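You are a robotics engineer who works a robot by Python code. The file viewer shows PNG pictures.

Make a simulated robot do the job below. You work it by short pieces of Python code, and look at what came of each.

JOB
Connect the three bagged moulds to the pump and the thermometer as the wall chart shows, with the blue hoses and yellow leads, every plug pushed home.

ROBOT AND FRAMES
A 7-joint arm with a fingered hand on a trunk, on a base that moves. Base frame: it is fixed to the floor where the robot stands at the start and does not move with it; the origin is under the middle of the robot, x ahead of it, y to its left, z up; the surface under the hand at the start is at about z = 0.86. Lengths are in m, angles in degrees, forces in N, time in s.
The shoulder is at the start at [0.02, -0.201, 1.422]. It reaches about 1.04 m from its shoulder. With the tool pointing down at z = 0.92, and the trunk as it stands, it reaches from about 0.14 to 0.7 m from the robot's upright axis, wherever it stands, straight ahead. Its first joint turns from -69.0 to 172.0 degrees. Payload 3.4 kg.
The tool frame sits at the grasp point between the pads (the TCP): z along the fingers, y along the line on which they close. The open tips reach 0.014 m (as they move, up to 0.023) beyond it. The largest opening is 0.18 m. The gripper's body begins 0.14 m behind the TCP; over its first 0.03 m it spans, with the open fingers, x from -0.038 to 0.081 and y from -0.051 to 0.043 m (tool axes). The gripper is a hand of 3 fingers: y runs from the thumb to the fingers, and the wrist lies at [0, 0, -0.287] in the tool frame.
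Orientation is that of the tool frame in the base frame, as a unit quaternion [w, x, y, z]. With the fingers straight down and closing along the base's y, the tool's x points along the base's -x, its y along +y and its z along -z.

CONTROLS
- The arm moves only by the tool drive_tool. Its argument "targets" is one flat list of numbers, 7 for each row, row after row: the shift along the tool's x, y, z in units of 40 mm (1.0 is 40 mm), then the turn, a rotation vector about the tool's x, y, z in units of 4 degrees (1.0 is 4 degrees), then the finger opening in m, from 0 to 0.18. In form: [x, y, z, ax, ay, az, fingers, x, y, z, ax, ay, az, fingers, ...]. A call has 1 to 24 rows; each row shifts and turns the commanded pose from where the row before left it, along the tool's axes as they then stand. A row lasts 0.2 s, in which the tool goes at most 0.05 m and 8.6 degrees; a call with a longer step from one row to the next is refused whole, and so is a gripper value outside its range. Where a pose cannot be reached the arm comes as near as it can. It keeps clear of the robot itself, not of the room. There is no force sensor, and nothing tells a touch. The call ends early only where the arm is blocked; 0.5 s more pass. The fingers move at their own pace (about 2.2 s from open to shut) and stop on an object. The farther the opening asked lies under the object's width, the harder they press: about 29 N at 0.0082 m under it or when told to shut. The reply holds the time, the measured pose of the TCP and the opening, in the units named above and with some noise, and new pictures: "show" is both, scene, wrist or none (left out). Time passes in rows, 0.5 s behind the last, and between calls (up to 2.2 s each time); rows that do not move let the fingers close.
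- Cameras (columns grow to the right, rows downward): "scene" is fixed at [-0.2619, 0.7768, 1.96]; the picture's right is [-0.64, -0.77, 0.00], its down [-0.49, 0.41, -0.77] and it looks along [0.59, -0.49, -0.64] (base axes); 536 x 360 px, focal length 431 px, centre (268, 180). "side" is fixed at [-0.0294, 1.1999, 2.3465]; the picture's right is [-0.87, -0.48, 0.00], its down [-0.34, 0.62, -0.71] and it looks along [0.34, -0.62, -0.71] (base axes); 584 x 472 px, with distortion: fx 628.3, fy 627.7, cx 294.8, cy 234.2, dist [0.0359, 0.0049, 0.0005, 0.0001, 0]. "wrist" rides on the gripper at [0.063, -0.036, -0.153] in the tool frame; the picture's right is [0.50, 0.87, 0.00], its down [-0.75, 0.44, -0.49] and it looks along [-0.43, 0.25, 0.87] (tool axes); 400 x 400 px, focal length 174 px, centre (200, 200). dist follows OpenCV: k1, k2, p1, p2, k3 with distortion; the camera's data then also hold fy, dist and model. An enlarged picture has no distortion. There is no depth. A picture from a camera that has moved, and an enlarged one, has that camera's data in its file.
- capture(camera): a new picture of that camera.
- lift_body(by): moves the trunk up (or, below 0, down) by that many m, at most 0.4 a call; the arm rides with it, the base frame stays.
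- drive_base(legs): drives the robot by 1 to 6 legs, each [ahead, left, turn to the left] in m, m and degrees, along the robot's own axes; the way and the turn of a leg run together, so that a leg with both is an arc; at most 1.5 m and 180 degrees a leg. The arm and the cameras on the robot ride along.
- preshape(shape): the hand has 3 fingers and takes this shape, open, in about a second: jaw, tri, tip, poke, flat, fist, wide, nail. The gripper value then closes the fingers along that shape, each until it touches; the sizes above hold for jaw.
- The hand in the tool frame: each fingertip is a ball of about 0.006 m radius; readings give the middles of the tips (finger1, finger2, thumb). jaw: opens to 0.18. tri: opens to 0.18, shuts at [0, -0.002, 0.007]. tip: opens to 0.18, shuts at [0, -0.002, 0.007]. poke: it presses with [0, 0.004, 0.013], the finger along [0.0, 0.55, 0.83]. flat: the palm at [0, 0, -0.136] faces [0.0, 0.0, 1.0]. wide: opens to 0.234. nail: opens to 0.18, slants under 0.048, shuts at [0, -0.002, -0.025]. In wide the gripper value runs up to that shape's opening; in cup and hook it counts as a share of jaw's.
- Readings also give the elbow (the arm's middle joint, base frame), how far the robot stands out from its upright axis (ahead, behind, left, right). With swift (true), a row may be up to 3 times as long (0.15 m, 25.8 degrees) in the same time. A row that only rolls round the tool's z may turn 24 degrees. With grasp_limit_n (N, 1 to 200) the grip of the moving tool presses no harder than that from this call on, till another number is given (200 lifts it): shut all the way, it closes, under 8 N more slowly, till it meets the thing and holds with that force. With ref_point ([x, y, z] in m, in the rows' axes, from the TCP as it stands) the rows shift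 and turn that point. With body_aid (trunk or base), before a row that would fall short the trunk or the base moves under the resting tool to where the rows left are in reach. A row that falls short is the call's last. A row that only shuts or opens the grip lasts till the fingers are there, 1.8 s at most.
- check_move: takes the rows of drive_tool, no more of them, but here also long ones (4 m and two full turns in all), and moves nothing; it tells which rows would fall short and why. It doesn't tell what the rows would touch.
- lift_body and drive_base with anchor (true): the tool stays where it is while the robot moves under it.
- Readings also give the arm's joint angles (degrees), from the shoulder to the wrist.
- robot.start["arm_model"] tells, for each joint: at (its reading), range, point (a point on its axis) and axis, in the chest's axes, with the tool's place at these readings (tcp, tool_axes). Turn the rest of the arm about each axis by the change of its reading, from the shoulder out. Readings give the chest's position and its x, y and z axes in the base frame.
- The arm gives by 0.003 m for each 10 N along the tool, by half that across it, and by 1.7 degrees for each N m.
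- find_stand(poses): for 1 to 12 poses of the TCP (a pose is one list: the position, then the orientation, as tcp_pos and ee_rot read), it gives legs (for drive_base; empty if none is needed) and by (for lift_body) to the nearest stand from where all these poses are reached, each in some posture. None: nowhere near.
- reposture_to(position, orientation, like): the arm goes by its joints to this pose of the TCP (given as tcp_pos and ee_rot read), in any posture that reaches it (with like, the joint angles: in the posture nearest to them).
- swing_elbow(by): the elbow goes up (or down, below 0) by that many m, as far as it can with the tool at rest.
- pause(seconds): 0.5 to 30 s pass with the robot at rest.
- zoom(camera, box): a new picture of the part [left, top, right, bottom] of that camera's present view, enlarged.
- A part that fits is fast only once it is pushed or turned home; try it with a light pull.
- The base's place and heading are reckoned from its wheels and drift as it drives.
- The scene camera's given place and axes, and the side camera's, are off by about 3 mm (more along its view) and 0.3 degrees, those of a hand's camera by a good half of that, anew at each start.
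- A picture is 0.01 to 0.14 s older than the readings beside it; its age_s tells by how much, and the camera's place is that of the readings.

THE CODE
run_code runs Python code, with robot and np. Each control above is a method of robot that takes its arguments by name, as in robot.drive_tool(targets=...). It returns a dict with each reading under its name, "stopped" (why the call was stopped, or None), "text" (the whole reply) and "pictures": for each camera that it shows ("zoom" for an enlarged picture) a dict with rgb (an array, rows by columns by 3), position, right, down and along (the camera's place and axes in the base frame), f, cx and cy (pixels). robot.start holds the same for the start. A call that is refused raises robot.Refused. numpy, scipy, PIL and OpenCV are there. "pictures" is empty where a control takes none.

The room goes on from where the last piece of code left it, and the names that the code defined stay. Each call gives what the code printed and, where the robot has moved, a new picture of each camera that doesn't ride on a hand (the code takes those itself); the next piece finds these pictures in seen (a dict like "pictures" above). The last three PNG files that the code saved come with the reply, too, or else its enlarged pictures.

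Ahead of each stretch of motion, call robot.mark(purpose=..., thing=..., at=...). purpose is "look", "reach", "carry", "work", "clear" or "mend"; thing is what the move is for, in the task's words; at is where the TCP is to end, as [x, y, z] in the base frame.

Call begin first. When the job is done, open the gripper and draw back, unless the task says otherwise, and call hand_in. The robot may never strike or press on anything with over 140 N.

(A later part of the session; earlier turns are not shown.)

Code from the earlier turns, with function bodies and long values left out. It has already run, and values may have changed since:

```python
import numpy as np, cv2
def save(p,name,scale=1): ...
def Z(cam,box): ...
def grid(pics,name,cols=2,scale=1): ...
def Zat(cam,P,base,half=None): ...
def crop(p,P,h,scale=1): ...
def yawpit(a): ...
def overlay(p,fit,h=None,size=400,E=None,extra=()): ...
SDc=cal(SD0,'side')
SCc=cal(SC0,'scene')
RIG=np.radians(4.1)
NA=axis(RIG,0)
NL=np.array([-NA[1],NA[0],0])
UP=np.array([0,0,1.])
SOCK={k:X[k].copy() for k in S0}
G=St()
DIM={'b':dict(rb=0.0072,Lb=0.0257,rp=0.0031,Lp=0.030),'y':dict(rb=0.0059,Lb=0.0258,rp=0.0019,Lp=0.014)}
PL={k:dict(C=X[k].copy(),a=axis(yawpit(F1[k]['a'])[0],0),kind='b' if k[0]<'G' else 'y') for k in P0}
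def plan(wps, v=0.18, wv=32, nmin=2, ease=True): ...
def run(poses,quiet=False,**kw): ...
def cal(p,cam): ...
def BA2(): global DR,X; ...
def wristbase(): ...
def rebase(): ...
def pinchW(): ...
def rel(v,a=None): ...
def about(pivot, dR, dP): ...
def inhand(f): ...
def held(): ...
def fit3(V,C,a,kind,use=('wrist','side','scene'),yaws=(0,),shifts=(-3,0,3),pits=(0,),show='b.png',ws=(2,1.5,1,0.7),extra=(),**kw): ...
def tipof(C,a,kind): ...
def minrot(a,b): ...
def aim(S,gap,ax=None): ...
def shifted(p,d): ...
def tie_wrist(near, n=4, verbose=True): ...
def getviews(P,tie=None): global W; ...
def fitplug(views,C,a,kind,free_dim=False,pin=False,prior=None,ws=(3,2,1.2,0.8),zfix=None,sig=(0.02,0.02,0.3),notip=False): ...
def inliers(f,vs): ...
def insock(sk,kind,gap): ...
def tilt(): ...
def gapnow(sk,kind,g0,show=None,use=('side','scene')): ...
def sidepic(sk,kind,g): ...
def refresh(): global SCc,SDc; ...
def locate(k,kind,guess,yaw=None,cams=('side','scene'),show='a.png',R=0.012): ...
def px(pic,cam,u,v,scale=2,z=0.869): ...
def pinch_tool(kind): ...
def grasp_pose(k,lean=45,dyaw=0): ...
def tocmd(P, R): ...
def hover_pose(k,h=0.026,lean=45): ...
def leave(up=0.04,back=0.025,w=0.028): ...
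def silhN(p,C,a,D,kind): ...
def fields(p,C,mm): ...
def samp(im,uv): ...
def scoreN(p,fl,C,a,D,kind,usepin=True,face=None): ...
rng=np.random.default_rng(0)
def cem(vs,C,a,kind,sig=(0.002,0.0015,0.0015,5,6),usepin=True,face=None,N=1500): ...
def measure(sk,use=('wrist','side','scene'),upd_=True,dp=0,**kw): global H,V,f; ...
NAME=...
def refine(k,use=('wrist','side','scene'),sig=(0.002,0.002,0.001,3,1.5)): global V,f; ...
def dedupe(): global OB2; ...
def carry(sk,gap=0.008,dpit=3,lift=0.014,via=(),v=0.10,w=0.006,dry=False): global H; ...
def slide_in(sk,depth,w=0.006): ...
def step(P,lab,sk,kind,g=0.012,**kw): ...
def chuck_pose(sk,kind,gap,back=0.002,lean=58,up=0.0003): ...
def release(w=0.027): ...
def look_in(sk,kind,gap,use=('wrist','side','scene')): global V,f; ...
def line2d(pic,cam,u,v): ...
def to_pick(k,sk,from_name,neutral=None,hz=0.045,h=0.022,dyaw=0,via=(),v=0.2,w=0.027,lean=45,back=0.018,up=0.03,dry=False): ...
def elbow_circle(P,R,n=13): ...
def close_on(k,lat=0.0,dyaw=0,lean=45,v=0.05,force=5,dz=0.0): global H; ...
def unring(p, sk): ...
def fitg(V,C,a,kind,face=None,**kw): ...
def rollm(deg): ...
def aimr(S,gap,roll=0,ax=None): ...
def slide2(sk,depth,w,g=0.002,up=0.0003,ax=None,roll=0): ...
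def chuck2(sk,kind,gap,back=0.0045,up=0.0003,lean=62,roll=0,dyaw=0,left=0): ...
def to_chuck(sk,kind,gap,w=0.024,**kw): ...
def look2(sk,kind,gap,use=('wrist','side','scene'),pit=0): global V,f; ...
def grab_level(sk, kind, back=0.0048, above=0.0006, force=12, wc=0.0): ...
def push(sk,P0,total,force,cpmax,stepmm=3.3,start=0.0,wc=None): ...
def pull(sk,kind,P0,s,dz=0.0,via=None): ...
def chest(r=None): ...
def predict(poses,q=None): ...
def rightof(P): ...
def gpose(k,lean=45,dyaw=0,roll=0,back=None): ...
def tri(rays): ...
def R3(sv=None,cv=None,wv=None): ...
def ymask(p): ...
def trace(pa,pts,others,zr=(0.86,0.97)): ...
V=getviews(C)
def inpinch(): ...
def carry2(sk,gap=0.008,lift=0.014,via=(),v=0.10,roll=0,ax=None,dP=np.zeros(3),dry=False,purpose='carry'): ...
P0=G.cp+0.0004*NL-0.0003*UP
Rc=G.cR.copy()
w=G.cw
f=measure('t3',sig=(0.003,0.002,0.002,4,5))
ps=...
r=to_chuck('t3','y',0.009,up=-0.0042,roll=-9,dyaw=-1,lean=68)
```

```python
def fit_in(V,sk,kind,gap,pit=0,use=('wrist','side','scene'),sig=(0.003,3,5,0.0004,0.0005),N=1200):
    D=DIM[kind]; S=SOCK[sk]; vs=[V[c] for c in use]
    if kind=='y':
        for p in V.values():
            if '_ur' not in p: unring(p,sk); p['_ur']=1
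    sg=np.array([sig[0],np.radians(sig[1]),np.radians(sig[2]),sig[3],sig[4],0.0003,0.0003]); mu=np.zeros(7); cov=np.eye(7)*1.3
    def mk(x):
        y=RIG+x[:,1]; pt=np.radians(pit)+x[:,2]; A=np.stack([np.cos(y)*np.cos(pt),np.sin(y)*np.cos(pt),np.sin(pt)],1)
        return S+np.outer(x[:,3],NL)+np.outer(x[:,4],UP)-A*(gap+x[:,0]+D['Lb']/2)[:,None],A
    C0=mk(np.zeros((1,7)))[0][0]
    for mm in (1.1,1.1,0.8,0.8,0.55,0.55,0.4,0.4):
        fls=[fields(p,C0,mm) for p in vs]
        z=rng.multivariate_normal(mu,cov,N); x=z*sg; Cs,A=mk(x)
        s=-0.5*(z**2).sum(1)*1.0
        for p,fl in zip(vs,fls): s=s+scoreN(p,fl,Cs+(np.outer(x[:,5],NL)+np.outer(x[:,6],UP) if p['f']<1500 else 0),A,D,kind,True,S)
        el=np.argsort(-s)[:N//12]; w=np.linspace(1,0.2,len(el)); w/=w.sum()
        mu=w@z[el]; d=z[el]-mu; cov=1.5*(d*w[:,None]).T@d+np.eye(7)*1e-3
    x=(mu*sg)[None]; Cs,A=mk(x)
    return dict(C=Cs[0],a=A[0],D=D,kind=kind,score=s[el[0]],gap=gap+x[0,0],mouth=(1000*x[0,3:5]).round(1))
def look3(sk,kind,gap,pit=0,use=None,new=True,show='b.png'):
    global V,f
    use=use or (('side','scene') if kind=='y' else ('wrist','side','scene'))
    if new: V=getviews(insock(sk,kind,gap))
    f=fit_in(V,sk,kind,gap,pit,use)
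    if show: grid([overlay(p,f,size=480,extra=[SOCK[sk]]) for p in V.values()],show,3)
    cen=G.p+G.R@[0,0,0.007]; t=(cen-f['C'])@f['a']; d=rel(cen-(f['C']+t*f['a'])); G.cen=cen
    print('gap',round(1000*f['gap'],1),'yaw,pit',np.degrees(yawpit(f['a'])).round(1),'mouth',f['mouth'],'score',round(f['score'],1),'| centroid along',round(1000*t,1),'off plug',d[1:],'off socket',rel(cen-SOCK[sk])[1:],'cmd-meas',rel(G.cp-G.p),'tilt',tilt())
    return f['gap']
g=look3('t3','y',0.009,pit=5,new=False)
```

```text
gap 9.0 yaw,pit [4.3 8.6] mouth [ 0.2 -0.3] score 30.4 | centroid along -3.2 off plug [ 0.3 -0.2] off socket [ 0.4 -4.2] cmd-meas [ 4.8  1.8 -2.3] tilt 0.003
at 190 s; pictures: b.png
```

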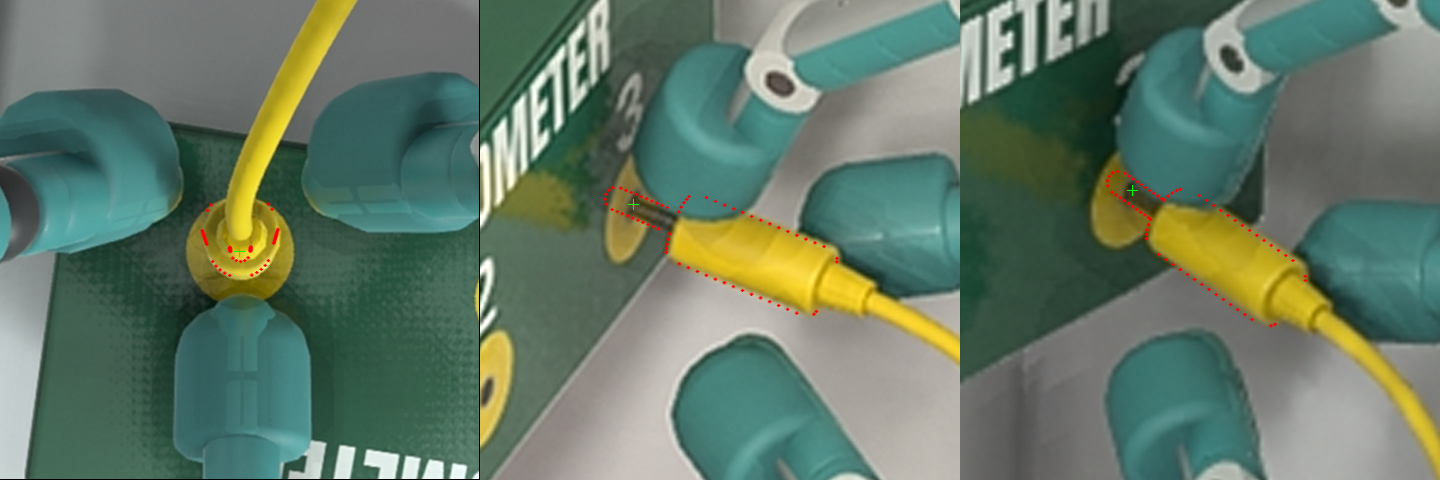

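```python
P0=grab_level('t3','y',back=0.0045,above=0.0)
g=look3('t3','y',0.009,pit=2)
```

```text
shift [-1.3 -0.3  0. ] level [ 0.  -0.   4.5]
t 192.5 tcp [ 0.8034 -0.2541  1.0556] lag mm (axis,left,up) [-4.8 -2.6  2.4] rot [-0.43  0.05 -0.26] w 0.0148
   tips r [11.  11.8 10.4] z [5.8 7.1 6.9] q [21.7, 50.8, -24.6, 72.8, 21.2, -16.5, -34.2] elbow [0.1715, -0.2221, 1.1975]
wrist tie [ 0.2 -0.5 -1. ] [('t2', np.float64(0.5))]
gap 10.3 yaw,pit [ 4.  -0.7] mouth [ 0.2 -0.1] score 33.2 | centroid along -4.0 off plug [-0.4 -0.5] off socket [-0.2 -0.3] cmd-meas [ 6.   2.  -1.7] tilt 0.003
at 193 s; pictures: scene, side, b.png
```

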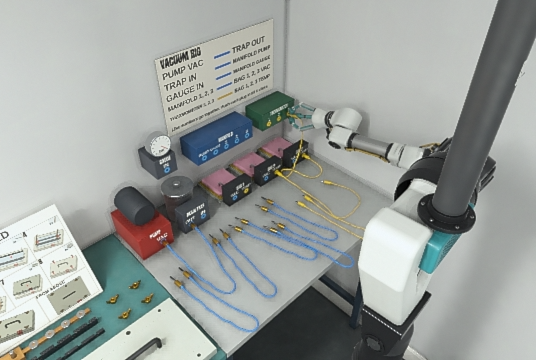

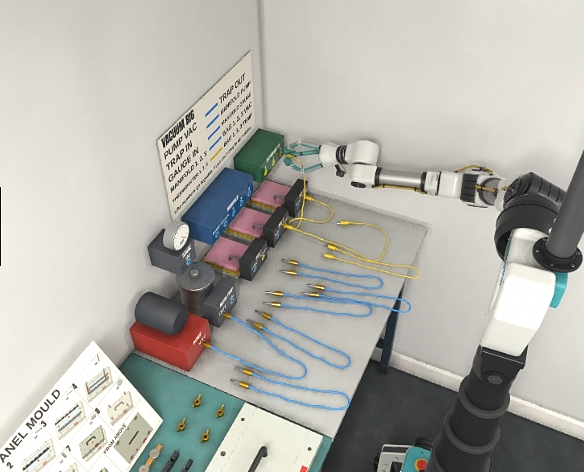

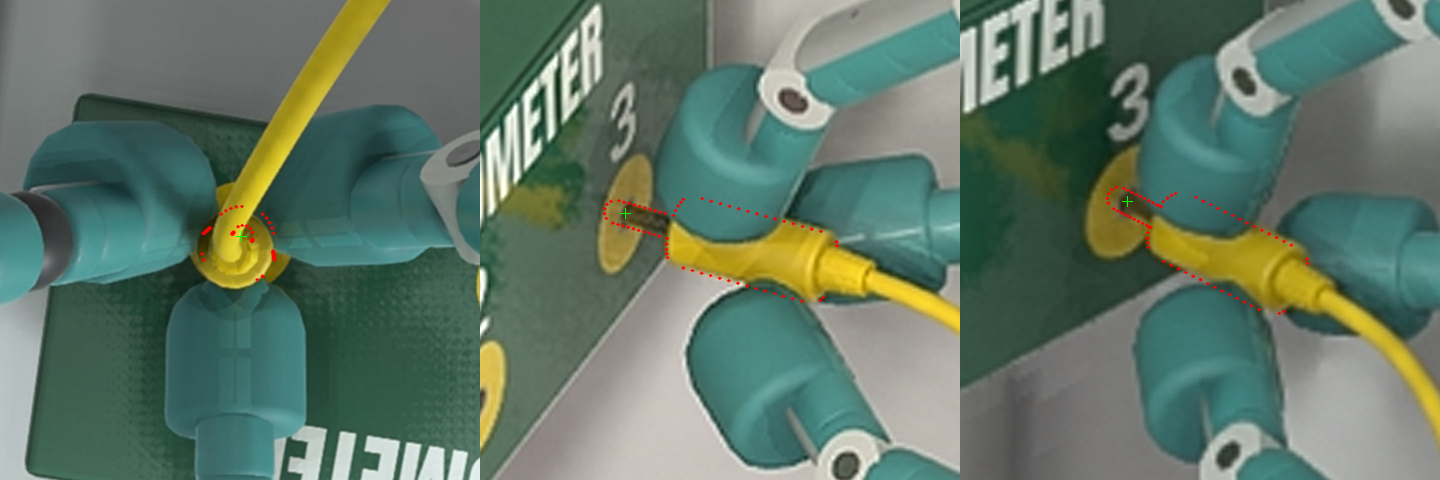

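```python
r=push('t3',P0-0.0003*UP,0.0185,18,0.006)
print(r['stands out'])
g=look3('t3','y',0.001)
```

```text
t 194.2 tcp [ 0.8164 -0.2533  1.0555] lag mm (axis,left,up) [-10.3  -2.    3.1] rot [-0.57 -0.13 -0.1 ] w 0.0172
   tips r [10.3  8.7  8.6] z [5.  5.3 5.2] q [25.8, 50.1, -28.1, 68.9, 23.4, -15.3, -35.8] elbow [0.1875, -0.2138, 1.2033]
[0.793, 0.278, 0.256, 0.669]
wrist tie [ 0.2 -0.6 -0.6] [('t2', np.float64(0.52))]
gap 0.4 yaw,pit [ 5.9 -1.2] mouth [-0.   0.1] score 35.0 | centroid along -0.7 off plug [-0.4 -0.4] off socket [-0.9 -0. ] cmd-meas [11.2  2.  -2.7] tilt 0.0006
at 194 s; pictures: scene, side, b.png
```

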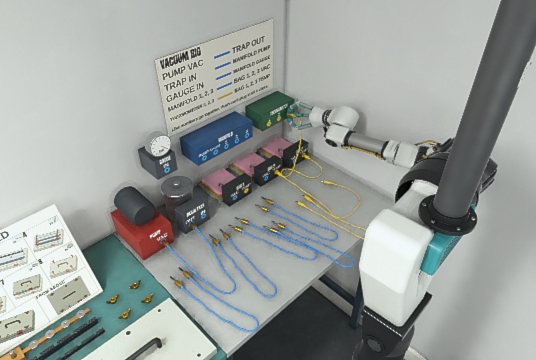

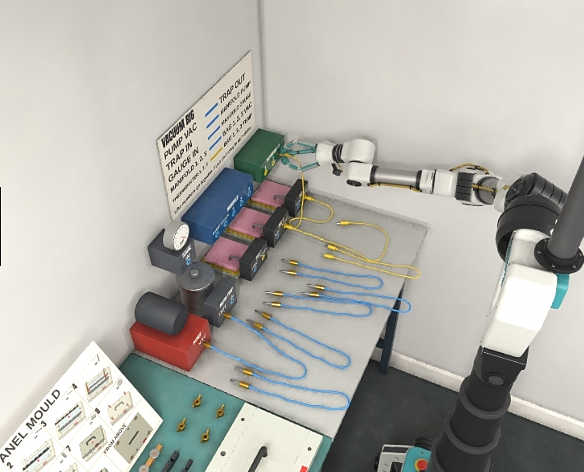

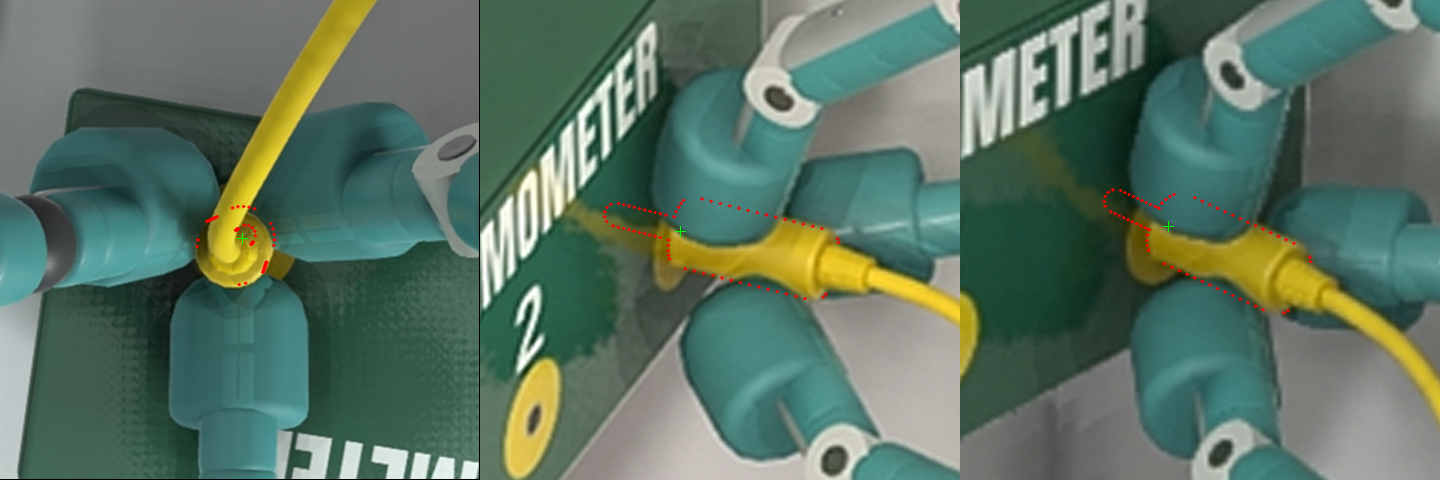

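```python
def pull(sk,kind,P0,s,dz=0.0):
    R=G.cR.copy(); w=G.cw; P=P0+s*NA+dz*UP
    robot.mark(purpose='work',thing=NAME[sk],at=[float(x) for x in P])
    run(plan([(P,R,w)],v=0.025,nmin=3,ease=False),quiet=True)
    return look3(sk,kind,0.0005)
g=pull('t3','y',P0,0.0068,-0.0003)
NEU=P0+0.0103*NA-0.0003*UP
p1_=Z('side',[235,170,435,332]); save(p1_,'a.png',2)
```

```text
wrist tie [ 0.2 -0.5 -1.3] [('t2', np.float64(0.48))]
gap -0.3 yaw,pit [ 4.1 -1.6] mouth [-0.   0.1] score 34.4 | centroid along -4.1 off plug [ 0.7 -0.6] off socket [ 0.7 -0.1] cmd-meas [ 2.2  1.2 -2.1] tilt 0.0043
at 195 s; pictures: scene, side, b.png, a.png
```

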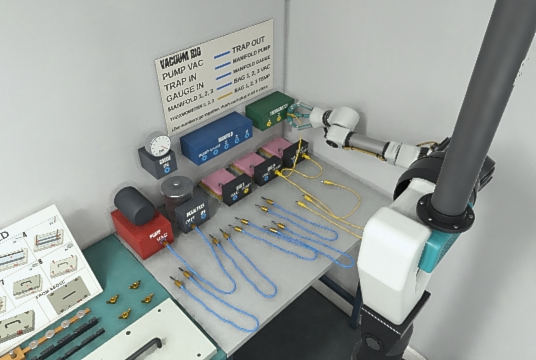

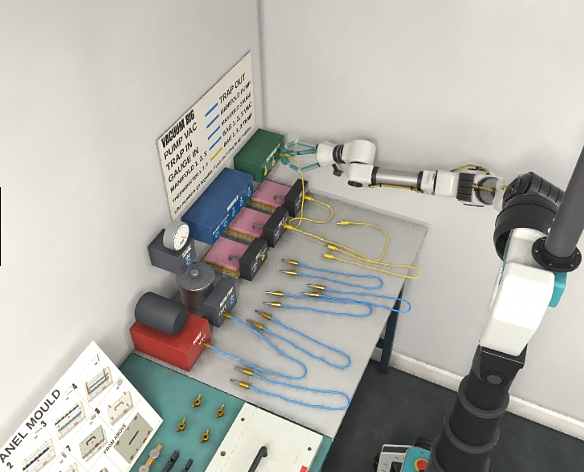

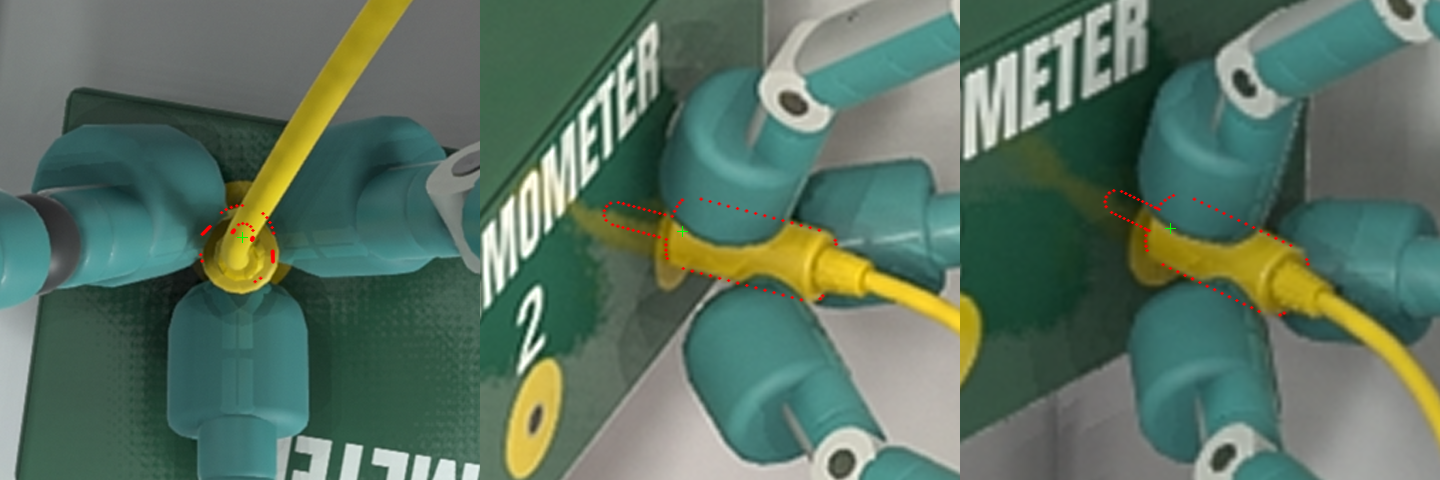

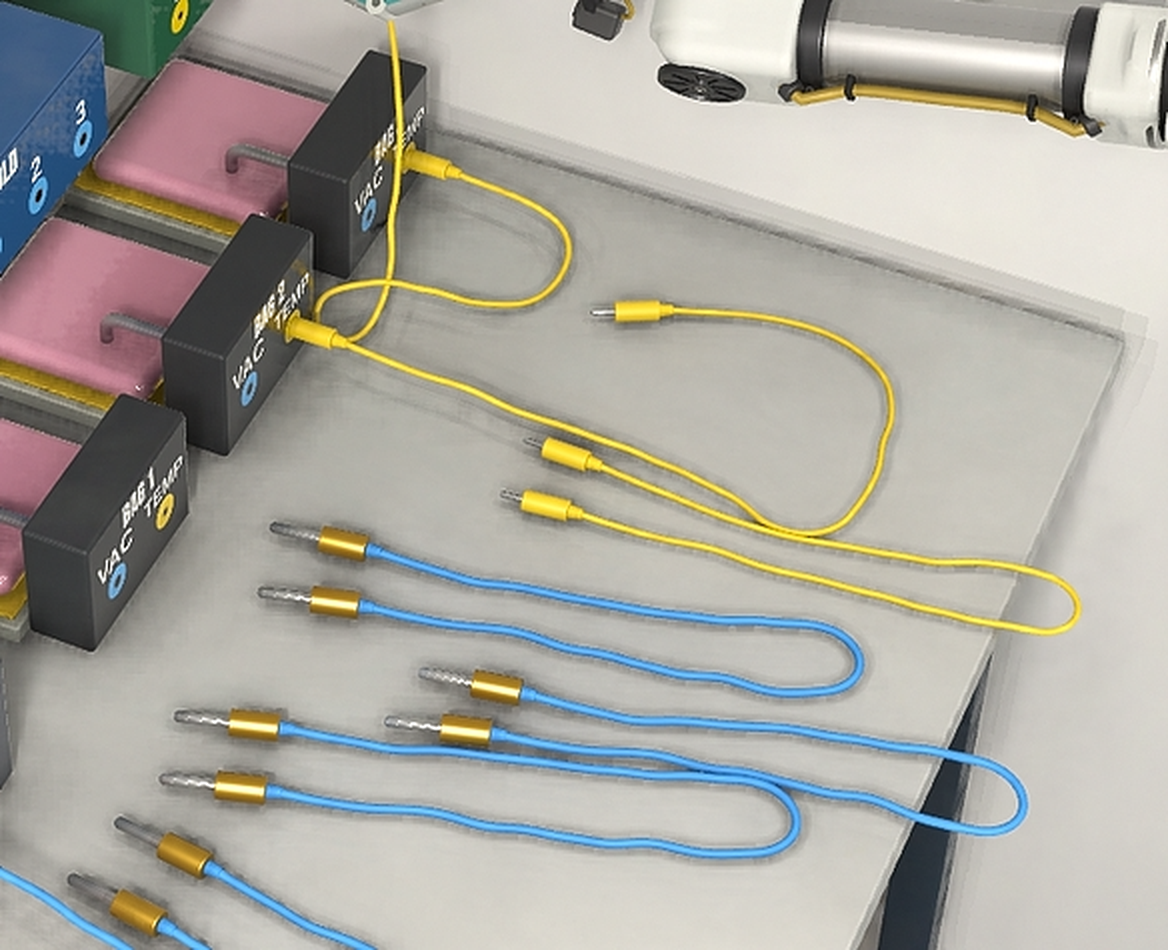

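```python
p1_=Z('side',[265,160,365,241]); save(p1_,'a.png',2)
p2_=Z('scene',[255,125,345,185]); save(p2_,'b.png',2)
W=wristbase(); save(W,'c.png',2)
```

```text
at 195 s; pictures: a.png, b.png, c.png
```

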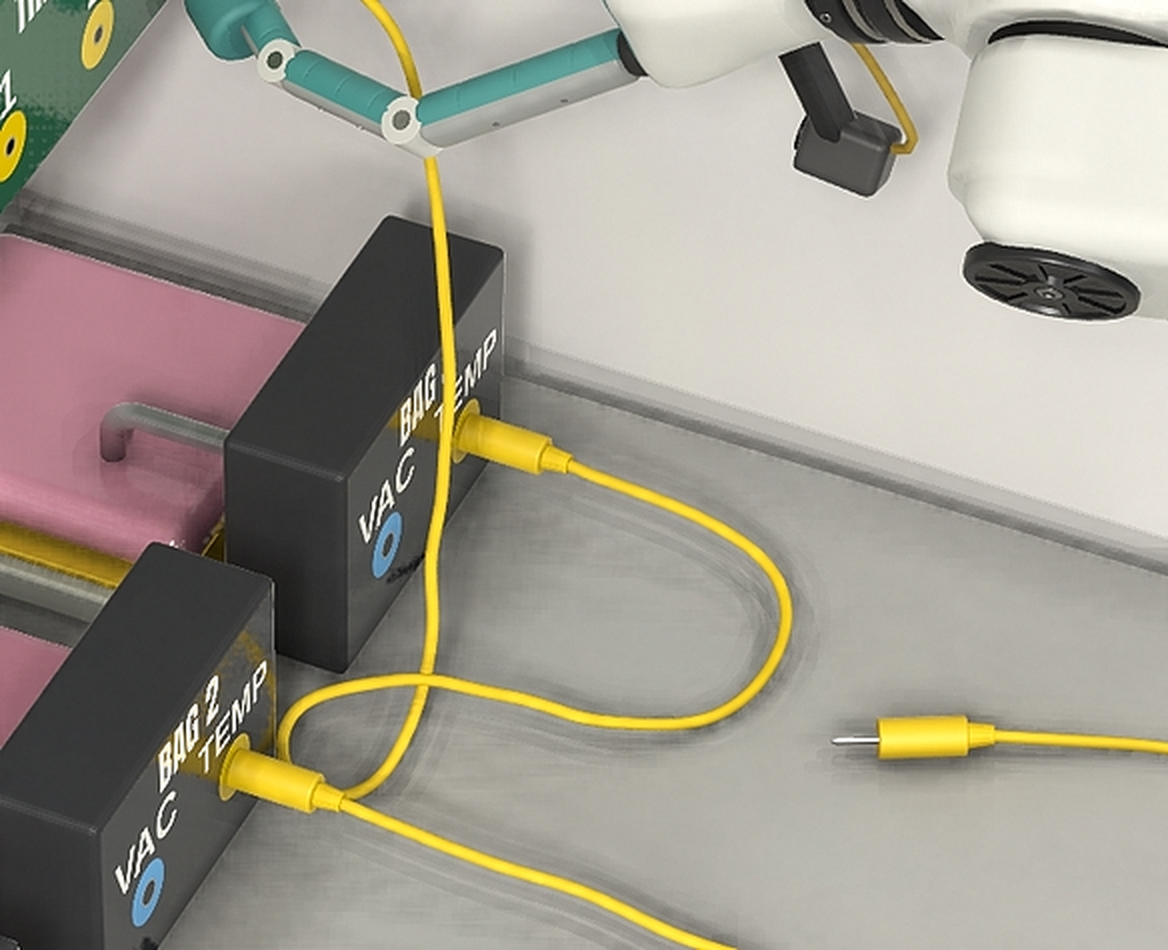

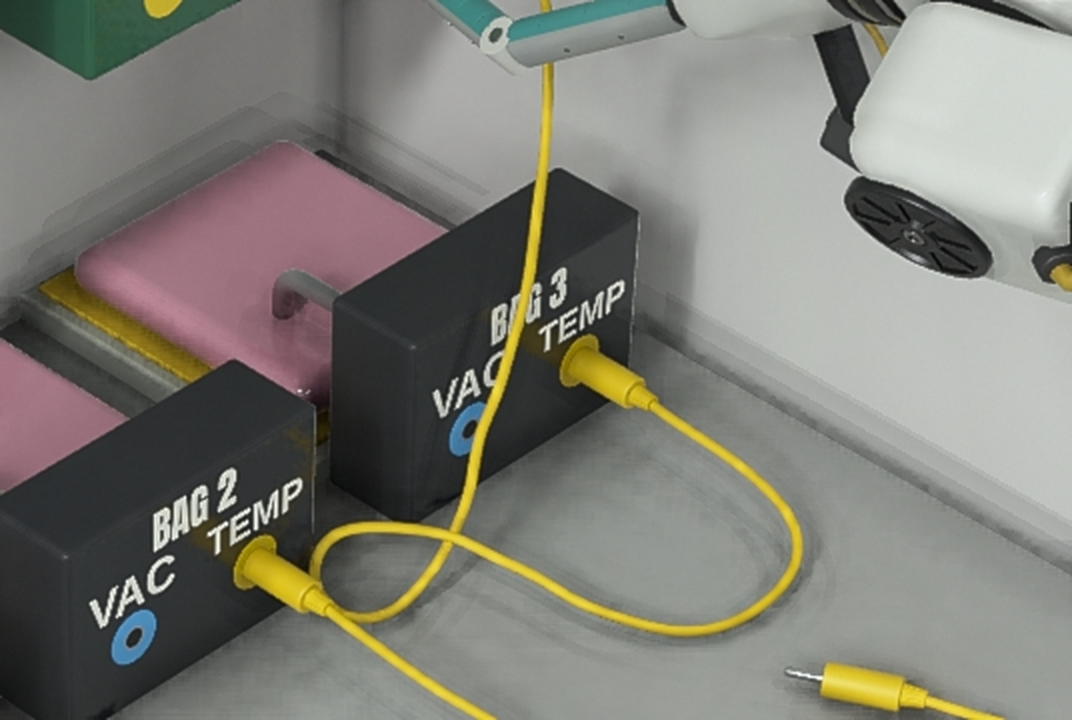

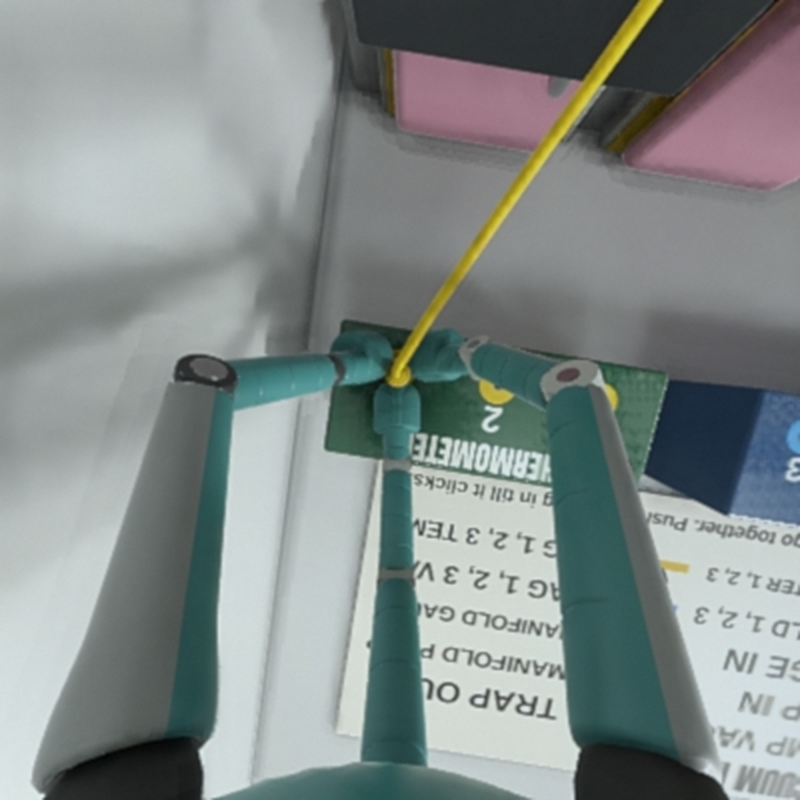

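```python
s=cal(p1_,'side'); c=cal(p2_,'scene')
LD=trace(s,[(u/2,v/2) for u,v in [(432,170),(440,240),(446,320),(449,400),(441,490),(432,580),(431,650)]],[c],(0.865,1.04))
for k,kind,yw in (('F2','b',12),('F1','b',19),('K1','y',9),('K2','y',10)):
    locate(k,kind,PL[k]['C'],yw,show=None)
pl=px(p1_,'side',925,737,z=0.8675); locate('L2','y',pl,28)
```

```text
(216.0, 85.0) [ 0.7457 -0.237   1.0084] 0.8
(220.0, 120.0) [ 0.7394 -0.2304  0.9898] 0.81
(223.0, 160.0) [ 0.7321 -0.221   0.9697] 0.9
(224.5, 200.0) [ 0.7641 -0.2833  0.8779] 0.95
(220.5, 245.0) [ 0.7201 -0.1967  0.9283] 0.89
(216.0, 290.0) [ 0.7146 -0.1815  0.9076] 0.87
(215.5, 325.0) [ 0.7079 -0.1689  0.8932] 0.86
F2 [0.6367 0.0144 0.8694] 11.3 [63, 62]
F1 [0.6201 0.054  0.8694] 18.5 [64, 63]
K1 [ 0.5543 -0.0665  0.8675] 10.1 [60, 63]
K2 [ 0.5618 -0.1068  0.8675] 3.2 [65, 66]
L2 [ 0.5782 -0.2305  0.8675] 28.6 [55, 51]
at 195 s; pictures: a.png
```

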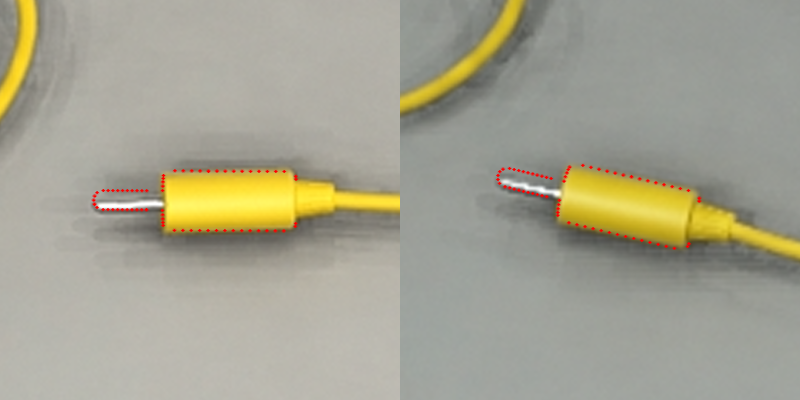

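```python
OFF=np.array([0.0042,0.0015,-0.001])
via=[((0.725,-0.17,1.065),0.45),((0.645,-0.02,0.955),0.85)]
to_pick('F2','v2',NAME['t3'],neutral=NEU,via=via,w=0.026,up=0.028,back=0.022,dry=True)
r=to_pick('F2','v2',NAME['t3'],neutral=NEU,via=via,w=0.026,up=0.028,back=0.022)
refine('F2')
V_=V; V={c:cal(Zat(c,insock('t3','y',0),b),c) for c,b in (('side',SDc),('scene',SCc))}
ff=fit_in(V,'t3','y',0.0,0,('side','scene')); print('t3 gap',ff['gap']); grid([overlay(p,ff,size=400) for p in V.values()],'c.png',2); V=V_
```

```text
15 rows; every row is in reach
fingertips at the last pose, as now bent (base frame): [[0.629, 0.02, 0.893], [0.641, 0.014, 0.903], [0.631, 0.004, 0.892]]
t 200.8 tcp [0.6292 0.013  0.9009] lag mm (axis,left,up) [-2.8 -0.9  1.7] rot [-0.29 -0.5  -0.46] w 0.0268
   tips r [19.8 18.9 20. ] z [6.7 6.8 6.3] q [7.2, 44.2, -34.1, 102.7, 9.8, -46.2, -15.9] elbow [0.1097, -0.1952, 1.1384]
stands out [0.653, 0.278, 0.256, 0.549]
wrist tie [-0.   0.3 -0.6] [('y1', np.float64(1.0)), ('v2', np.float64(1.0)), ('v1', np.float64(1.0)), ('v3', np.float64(0.73))]
C [0.6371 0.0141 0.8692] yaw,pitch [11.7  0.1] score 87.7 | plug - pinch [ 11.1  -0.6 -21.7]
moved [ 0.4 -0.3 -0.2]
t3 gap 0.001219396063040285
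at 201 s; pictures: scene, side, b.png, c.png
```

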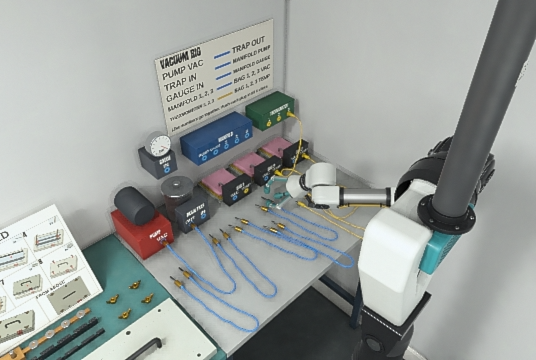

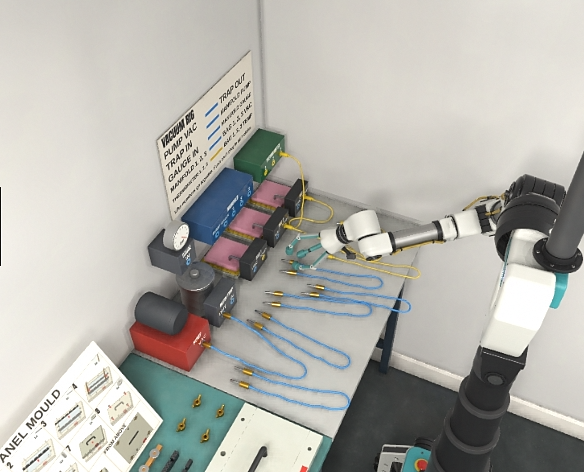

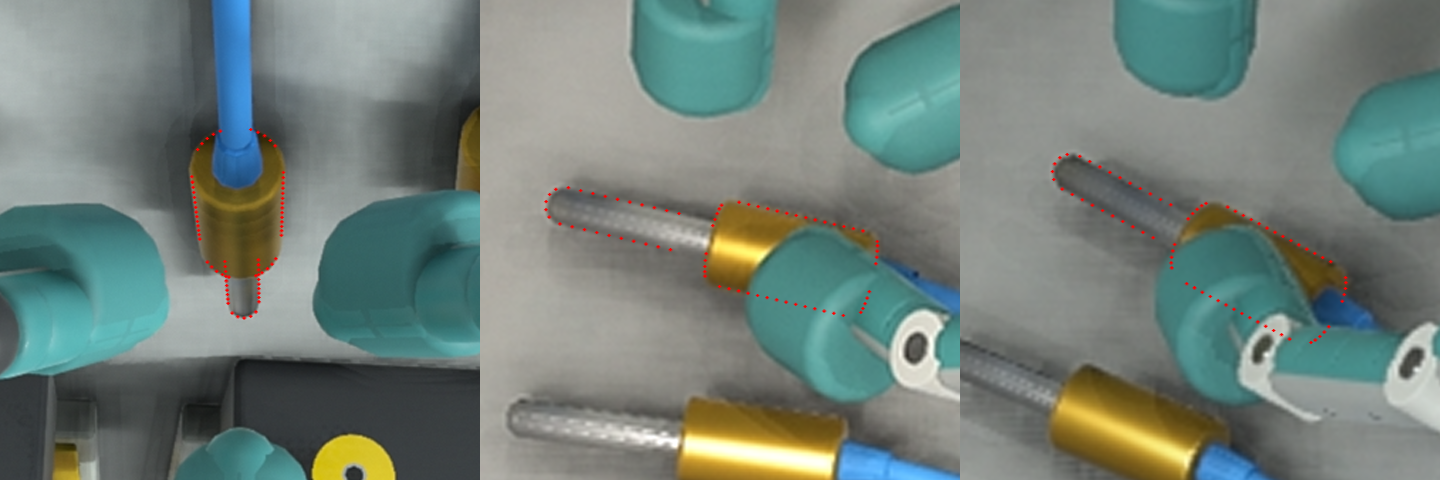

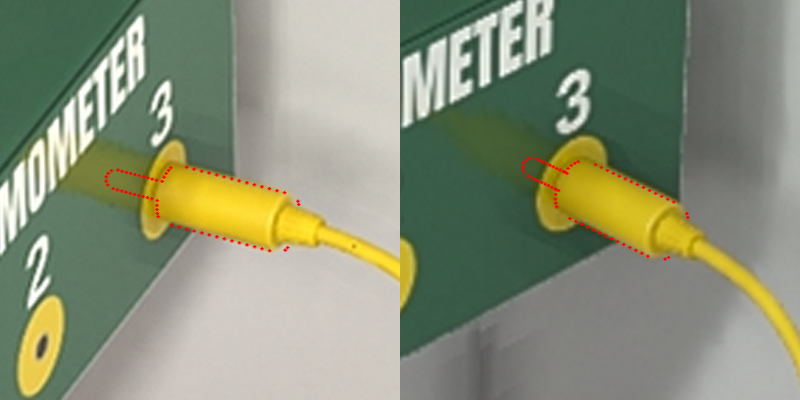

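```python
robot.mark(purpose='reach',thing=NAME['v2'],at=[float(x) for x in grasp_pose('F2')[0]])
close_on('F2')
f=measure(None,show=None); inpinch()
if abs(rel(f['C']-PL['F2']['C'])).max()<3.5 and G.w>0.012:
    r=carry('v2',gap=0.007,dpit=2,lift=0.016); print(r['stands out'],tilt())
    f=measure('v2'); inpinch()
```

```text
t 203.0 tcp [0.6352 0.0127 0.8782] lag mm (axis,left,up) [-2.6 -1.6  3.5] rot [-0.25 -0.59 -0.62] w 0.0142
   tips r [13.6 10.4 11.7] z [7.2 6.9 7.2] q [8.0, 42.6, -35.0, 98.1, 10.1, -42.7, -17.2] elbow [0.1102, -0.1861, 1.13]
tilt 0.0023 0.002
wrist tie [ 0.7 -0.4 -0.4] [('y1', np.float64(1.0)), ('v2', np.float64(1.0)), ('v1', np.float64(1.0)), ('v3', np.float64(0.69))]
C [0.6387 0.0139 0.8685] yaw,pitch [ 9.6 -0.3] score 61.1 | plug - pinch [ 3.5 -0.1 -0.8]
in hand change [ 0.2  0.9 -1.2] lean_eff 45.4 dw [ 0.  -0.   0.1]
   plug-pinch [ 4.   1.  -0.5] top finger-plug [ 7.7 -0.6 12.4]
t 205.0 tcp [ 0.6763 -0.0513  0.8987] lag mm (axis,left,up) [-3.6 -3.4  1.2] rot [-0.29 -0.21 -0.38] w 0.0142
   tips r [13.7  9.2 12.3] z [7.  5.6 6.5] q [10.9, 44.4, -32.2, 93.4, 12.8, -40.9, -16.7] elbow [0.1246, -0.1931, 1.1463]
[0.685, 0.278, 0.256, 0.549] 0.0025
wrist tie [ 0.2  0.3 -0.3] [('y2', np.float64(0.46)), ('v1', np.float64(1.0)), ('v3', np.float64(0.77)), ('m2', np.float64(1.0))]
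C [ 0.6796 -0.0485  0.89  ] yaw,pitch [ 5.2 -0.1] score 57.8 | plug - pinch [ 3.4 -0.2 -0.9]
tip - socket [-8.5  1.  -1.6] front-socket [-38.5   0.4  -1.5]
in hand change [-0.8 -0.4 -0.3] lean_eff 47.1 dw [ 0.  -0.1  0.1]
   plug-pinch [ 3.3  0.5 -0.7] top finger-plug [ 7.4 -0.4 12.1]
at 205 s; pictures: scene, side, b.png
```

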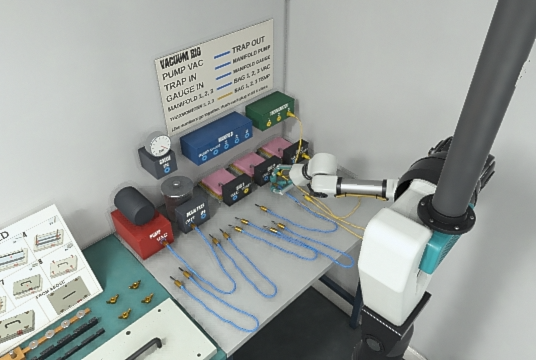

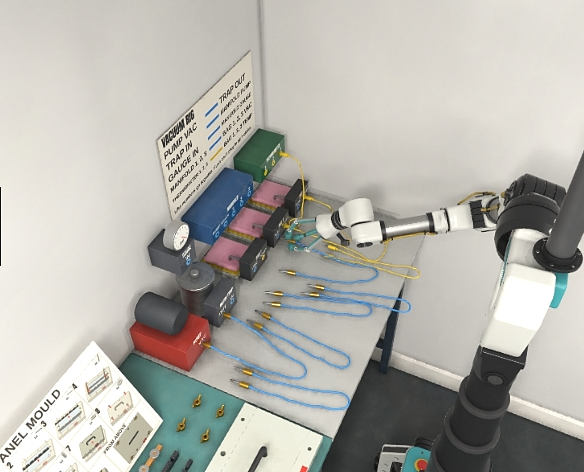

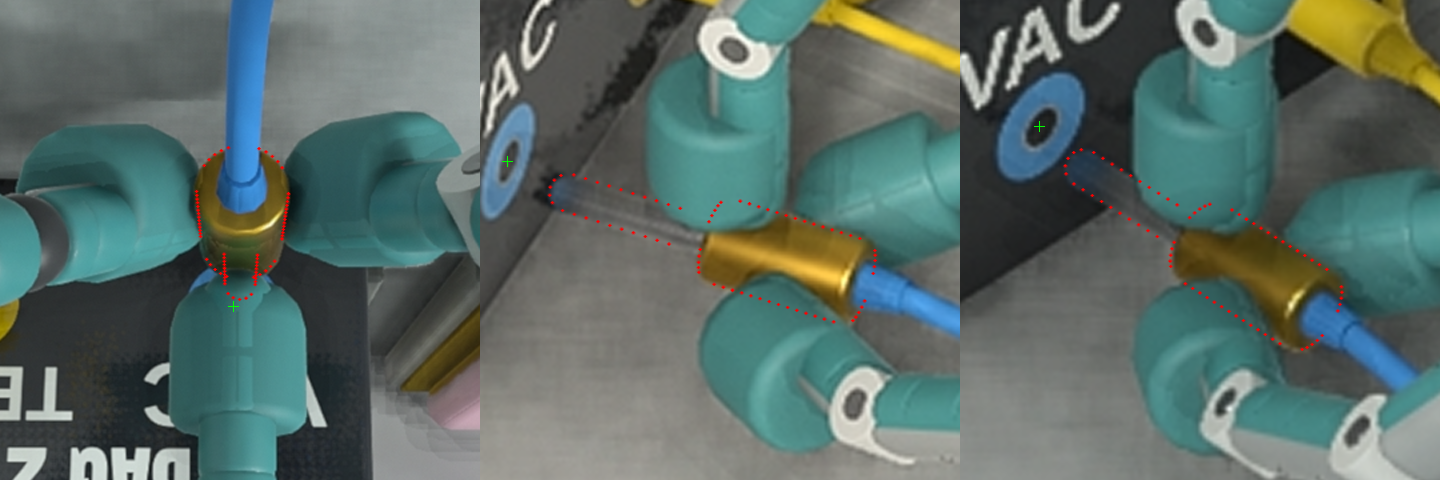

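```python
r=slide2('v2',0.014,0.006,g=0.004,up=0.0003); print(tilt())
f=measure('v2'); inpinch()
```

```text
t 207.1 tcp [ 0.6971 -0.0471  0.9003] lag mm (axis,left,up) [-5.  -0.6  1. ] rot [-0.25  0.06 -0.49] w 0.0145
   tips r [14.   9.2 12.2] z [6.9 5.6 6.4] q [14.6, 42.5, -33.4, 89.8, 13.7, -41.6, -17.7] elbow [0.1439, -0.1798, 1.1436]
0.0022
wrist tie [ 0.7  0.  -0.5] [('v1', np.float64(1.0)), ('v3', np.float64(0.75)), ('y3', np.float64(0.79))]
C [ 0.7001 -0.0474  0.8904] yaw,pitch [3.1 2.3] score 55.0 | plug - pinch [ 2.9 -0.4 -1.9]
tip - socket [12.  -0.9  0.6] front-socket [-18.   -0.4  -0.5]
in hand change [-0.3 -0.1 -0.7] lean_eff 44.6 dw [ 0.  -0.3  0.2]
   plug-pinch [ 2.9  0.5 -1.4] top finger-plug [ 8.3 -0.2 12.5]
at 207 s; pictures: scene, side, b.png
```

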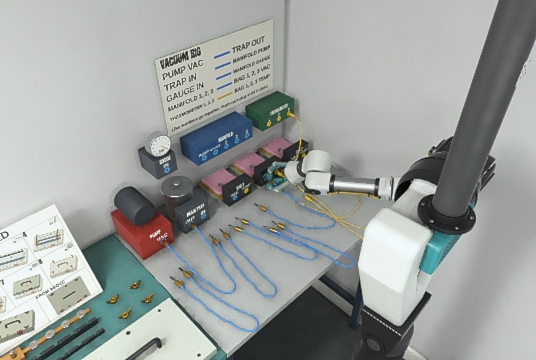

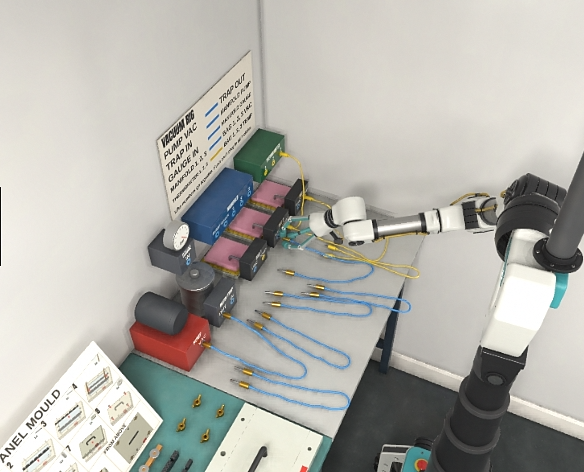

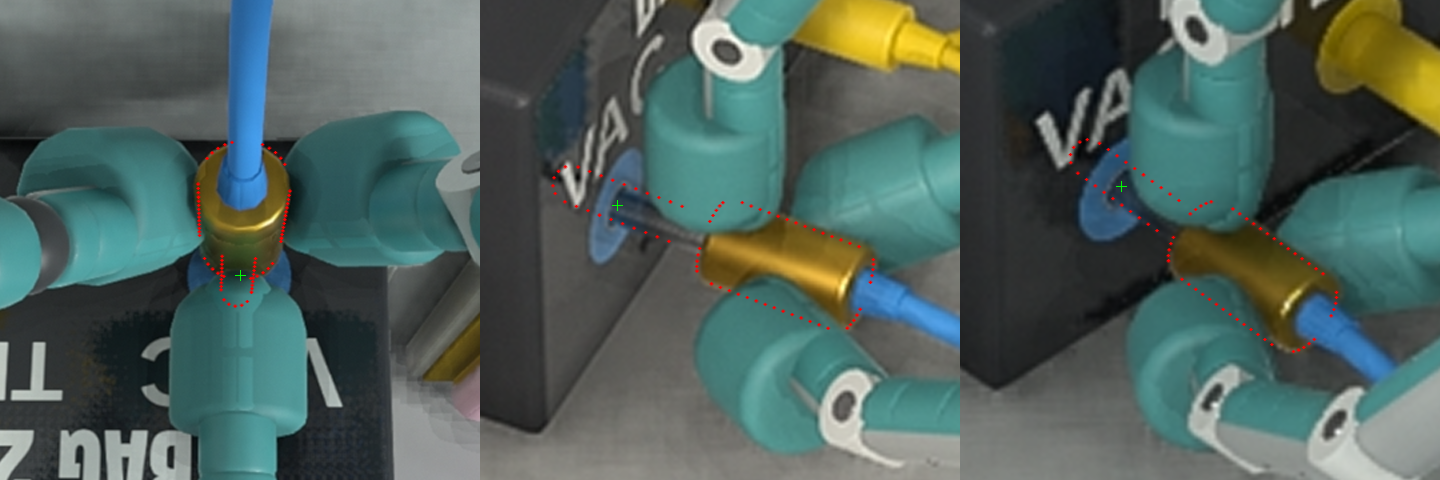

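```python
r=to_chuck('v2','b',0.018,w=0.026,back=0.0055,up=-0.0012,lean=62); print(r['stands out'])
g=look3('v2','b',0.018,pit=2)
```

```text
t 209.7 tcp [ 0.6899 -0.0475  0.8924] lag mm (axis,left,up) [-4.1 -1.1  0.8] rot [-0.32 -0.07 -0.35] w 0.0273
   tips r [19.4 19.7 20.5] z [6.5 7.3 7.2] q [2.9, 30.1, -18.7, 83.7, -12.5, -22.6, -11.7] elbow [0.0846, -0.1265, 1.0873]
[0.703, 0.278, 0.256, 0.468]
wrist tie [-1.1 -0.5  0.7] [('v2', np.float64(0.54)), ('v1', np.float64(1.0)), ('v3', np.float64(0.85)), ('m3', np.float64(0.46))]
gap 18.5 yaw,pit [3.6 2. ] mouth [ 0. -0.] score 56.9 | centroid along -3.6 off plug [0.2 0.4] off socket [ 0.6 -0.9] cmd-meas [ 4.2  1.  -2.3] tilt 0.0023
at 210 s; pictures: scene, side, b.png
```

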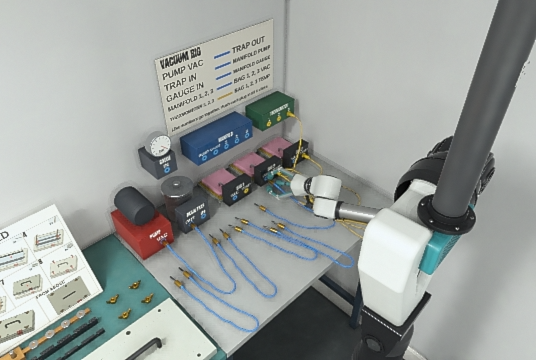

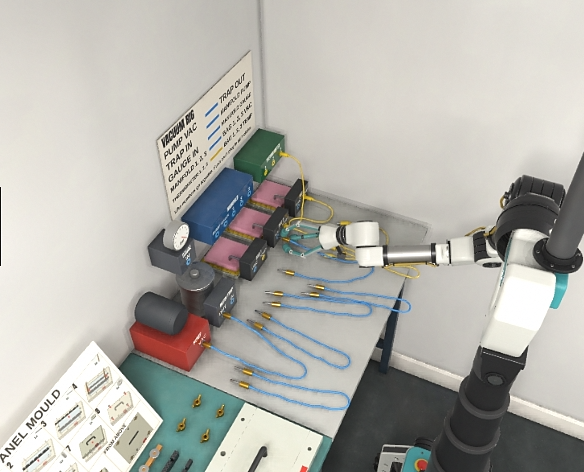

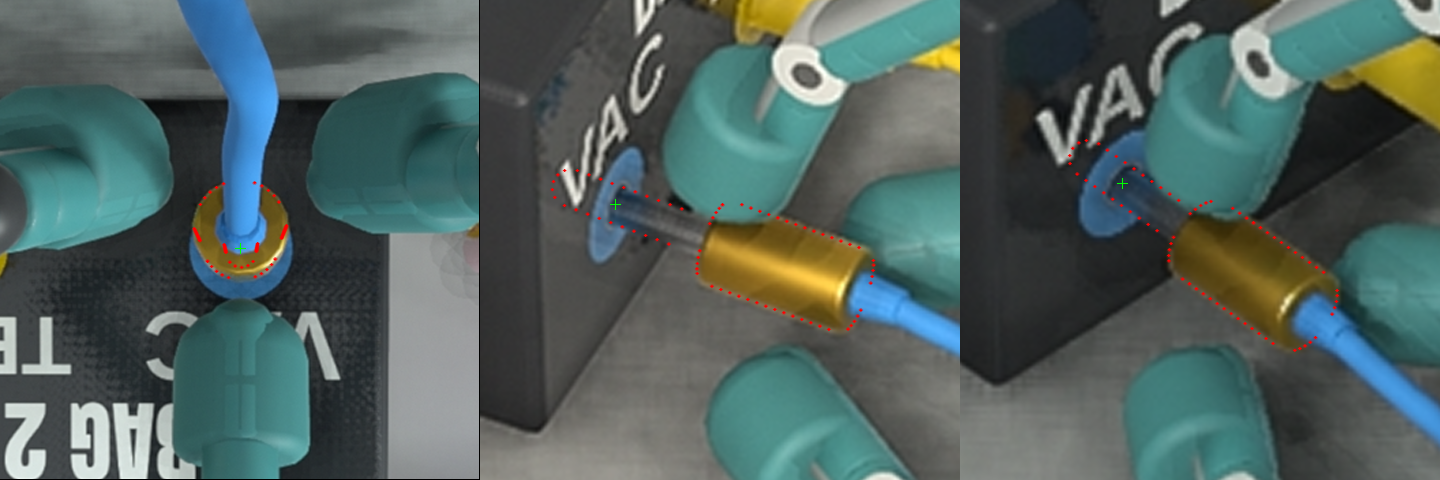

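```python
CP=-0.12*NL-0.12*UP
def grab_push(sk,kind,back,total,force,cpmax,wc,above=0.0003,lvl=0.0,stepmm=3.5):
    tgt=f['C']-back*f['a']+above*UP
    P1=G.cp+(tgt-G.cen); d=tgt-SOCK[sk]; d=d-(d@NA)*NA
    P2=P1-d+lvl*UP; R=G.cR.copy()
    n=int(np.ceil(total*1000/stepmm)); ss=np.linspace(0,total,n+1)[1:]
    path=[(P1,R,G.cw-0.004),(P1,R,wc),(P1,R,wc),(P2+0.0007*NA,R,wc)]+[(P2+s*NA+min(0.6*s,cpmax)*CP,R,wc) for s in ss]
    robot.mark(purpose='work',thing=NAME[sk],at=[float(x) for x in path[-1][0]])
    run(path+[path[-1]],grasp_limit_n=force); return P2
P0=grab_push('v2','b',0.0052,g+0.0115,22,0.010,0.002)
g0=g; g=look3('v2','b',0.002)
```

```text
t 213.3 tcp [ 0.7115 -0.047   0.895 ] lag mm (axis,left,up) [-10.9  -0.4   3.8] rot [-0.11 -0.32 -0.3 ] w 0.022
   tips r [13.1  9.  12.1] z [6.  4.1 4. ] q [7.1, 29.8, -20.4, 79.2, -10.9, -21.1, -12.4] elbow [0.1081, -0.1201, 1.0887]
wrist tie [-0.6  0.1 -0.7] [('y1', np.float64(0.52)), ('v1', np.float64(1.0)), ('v3', np.float64(0.73)), ('m3', np.float64(0.46))]
gap 0.7 yaw,pit [ 4.4 -0. ] mouth [-0.2  0.3] score 48.6 | centroid along -0.1 off plug [-0.4  1.2] off socket [-0.6  1.5] cmd-meas [11.4  0.4 -5. ] tilt -0.0012
at 213 s; pictures: scene, side, b.png
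```

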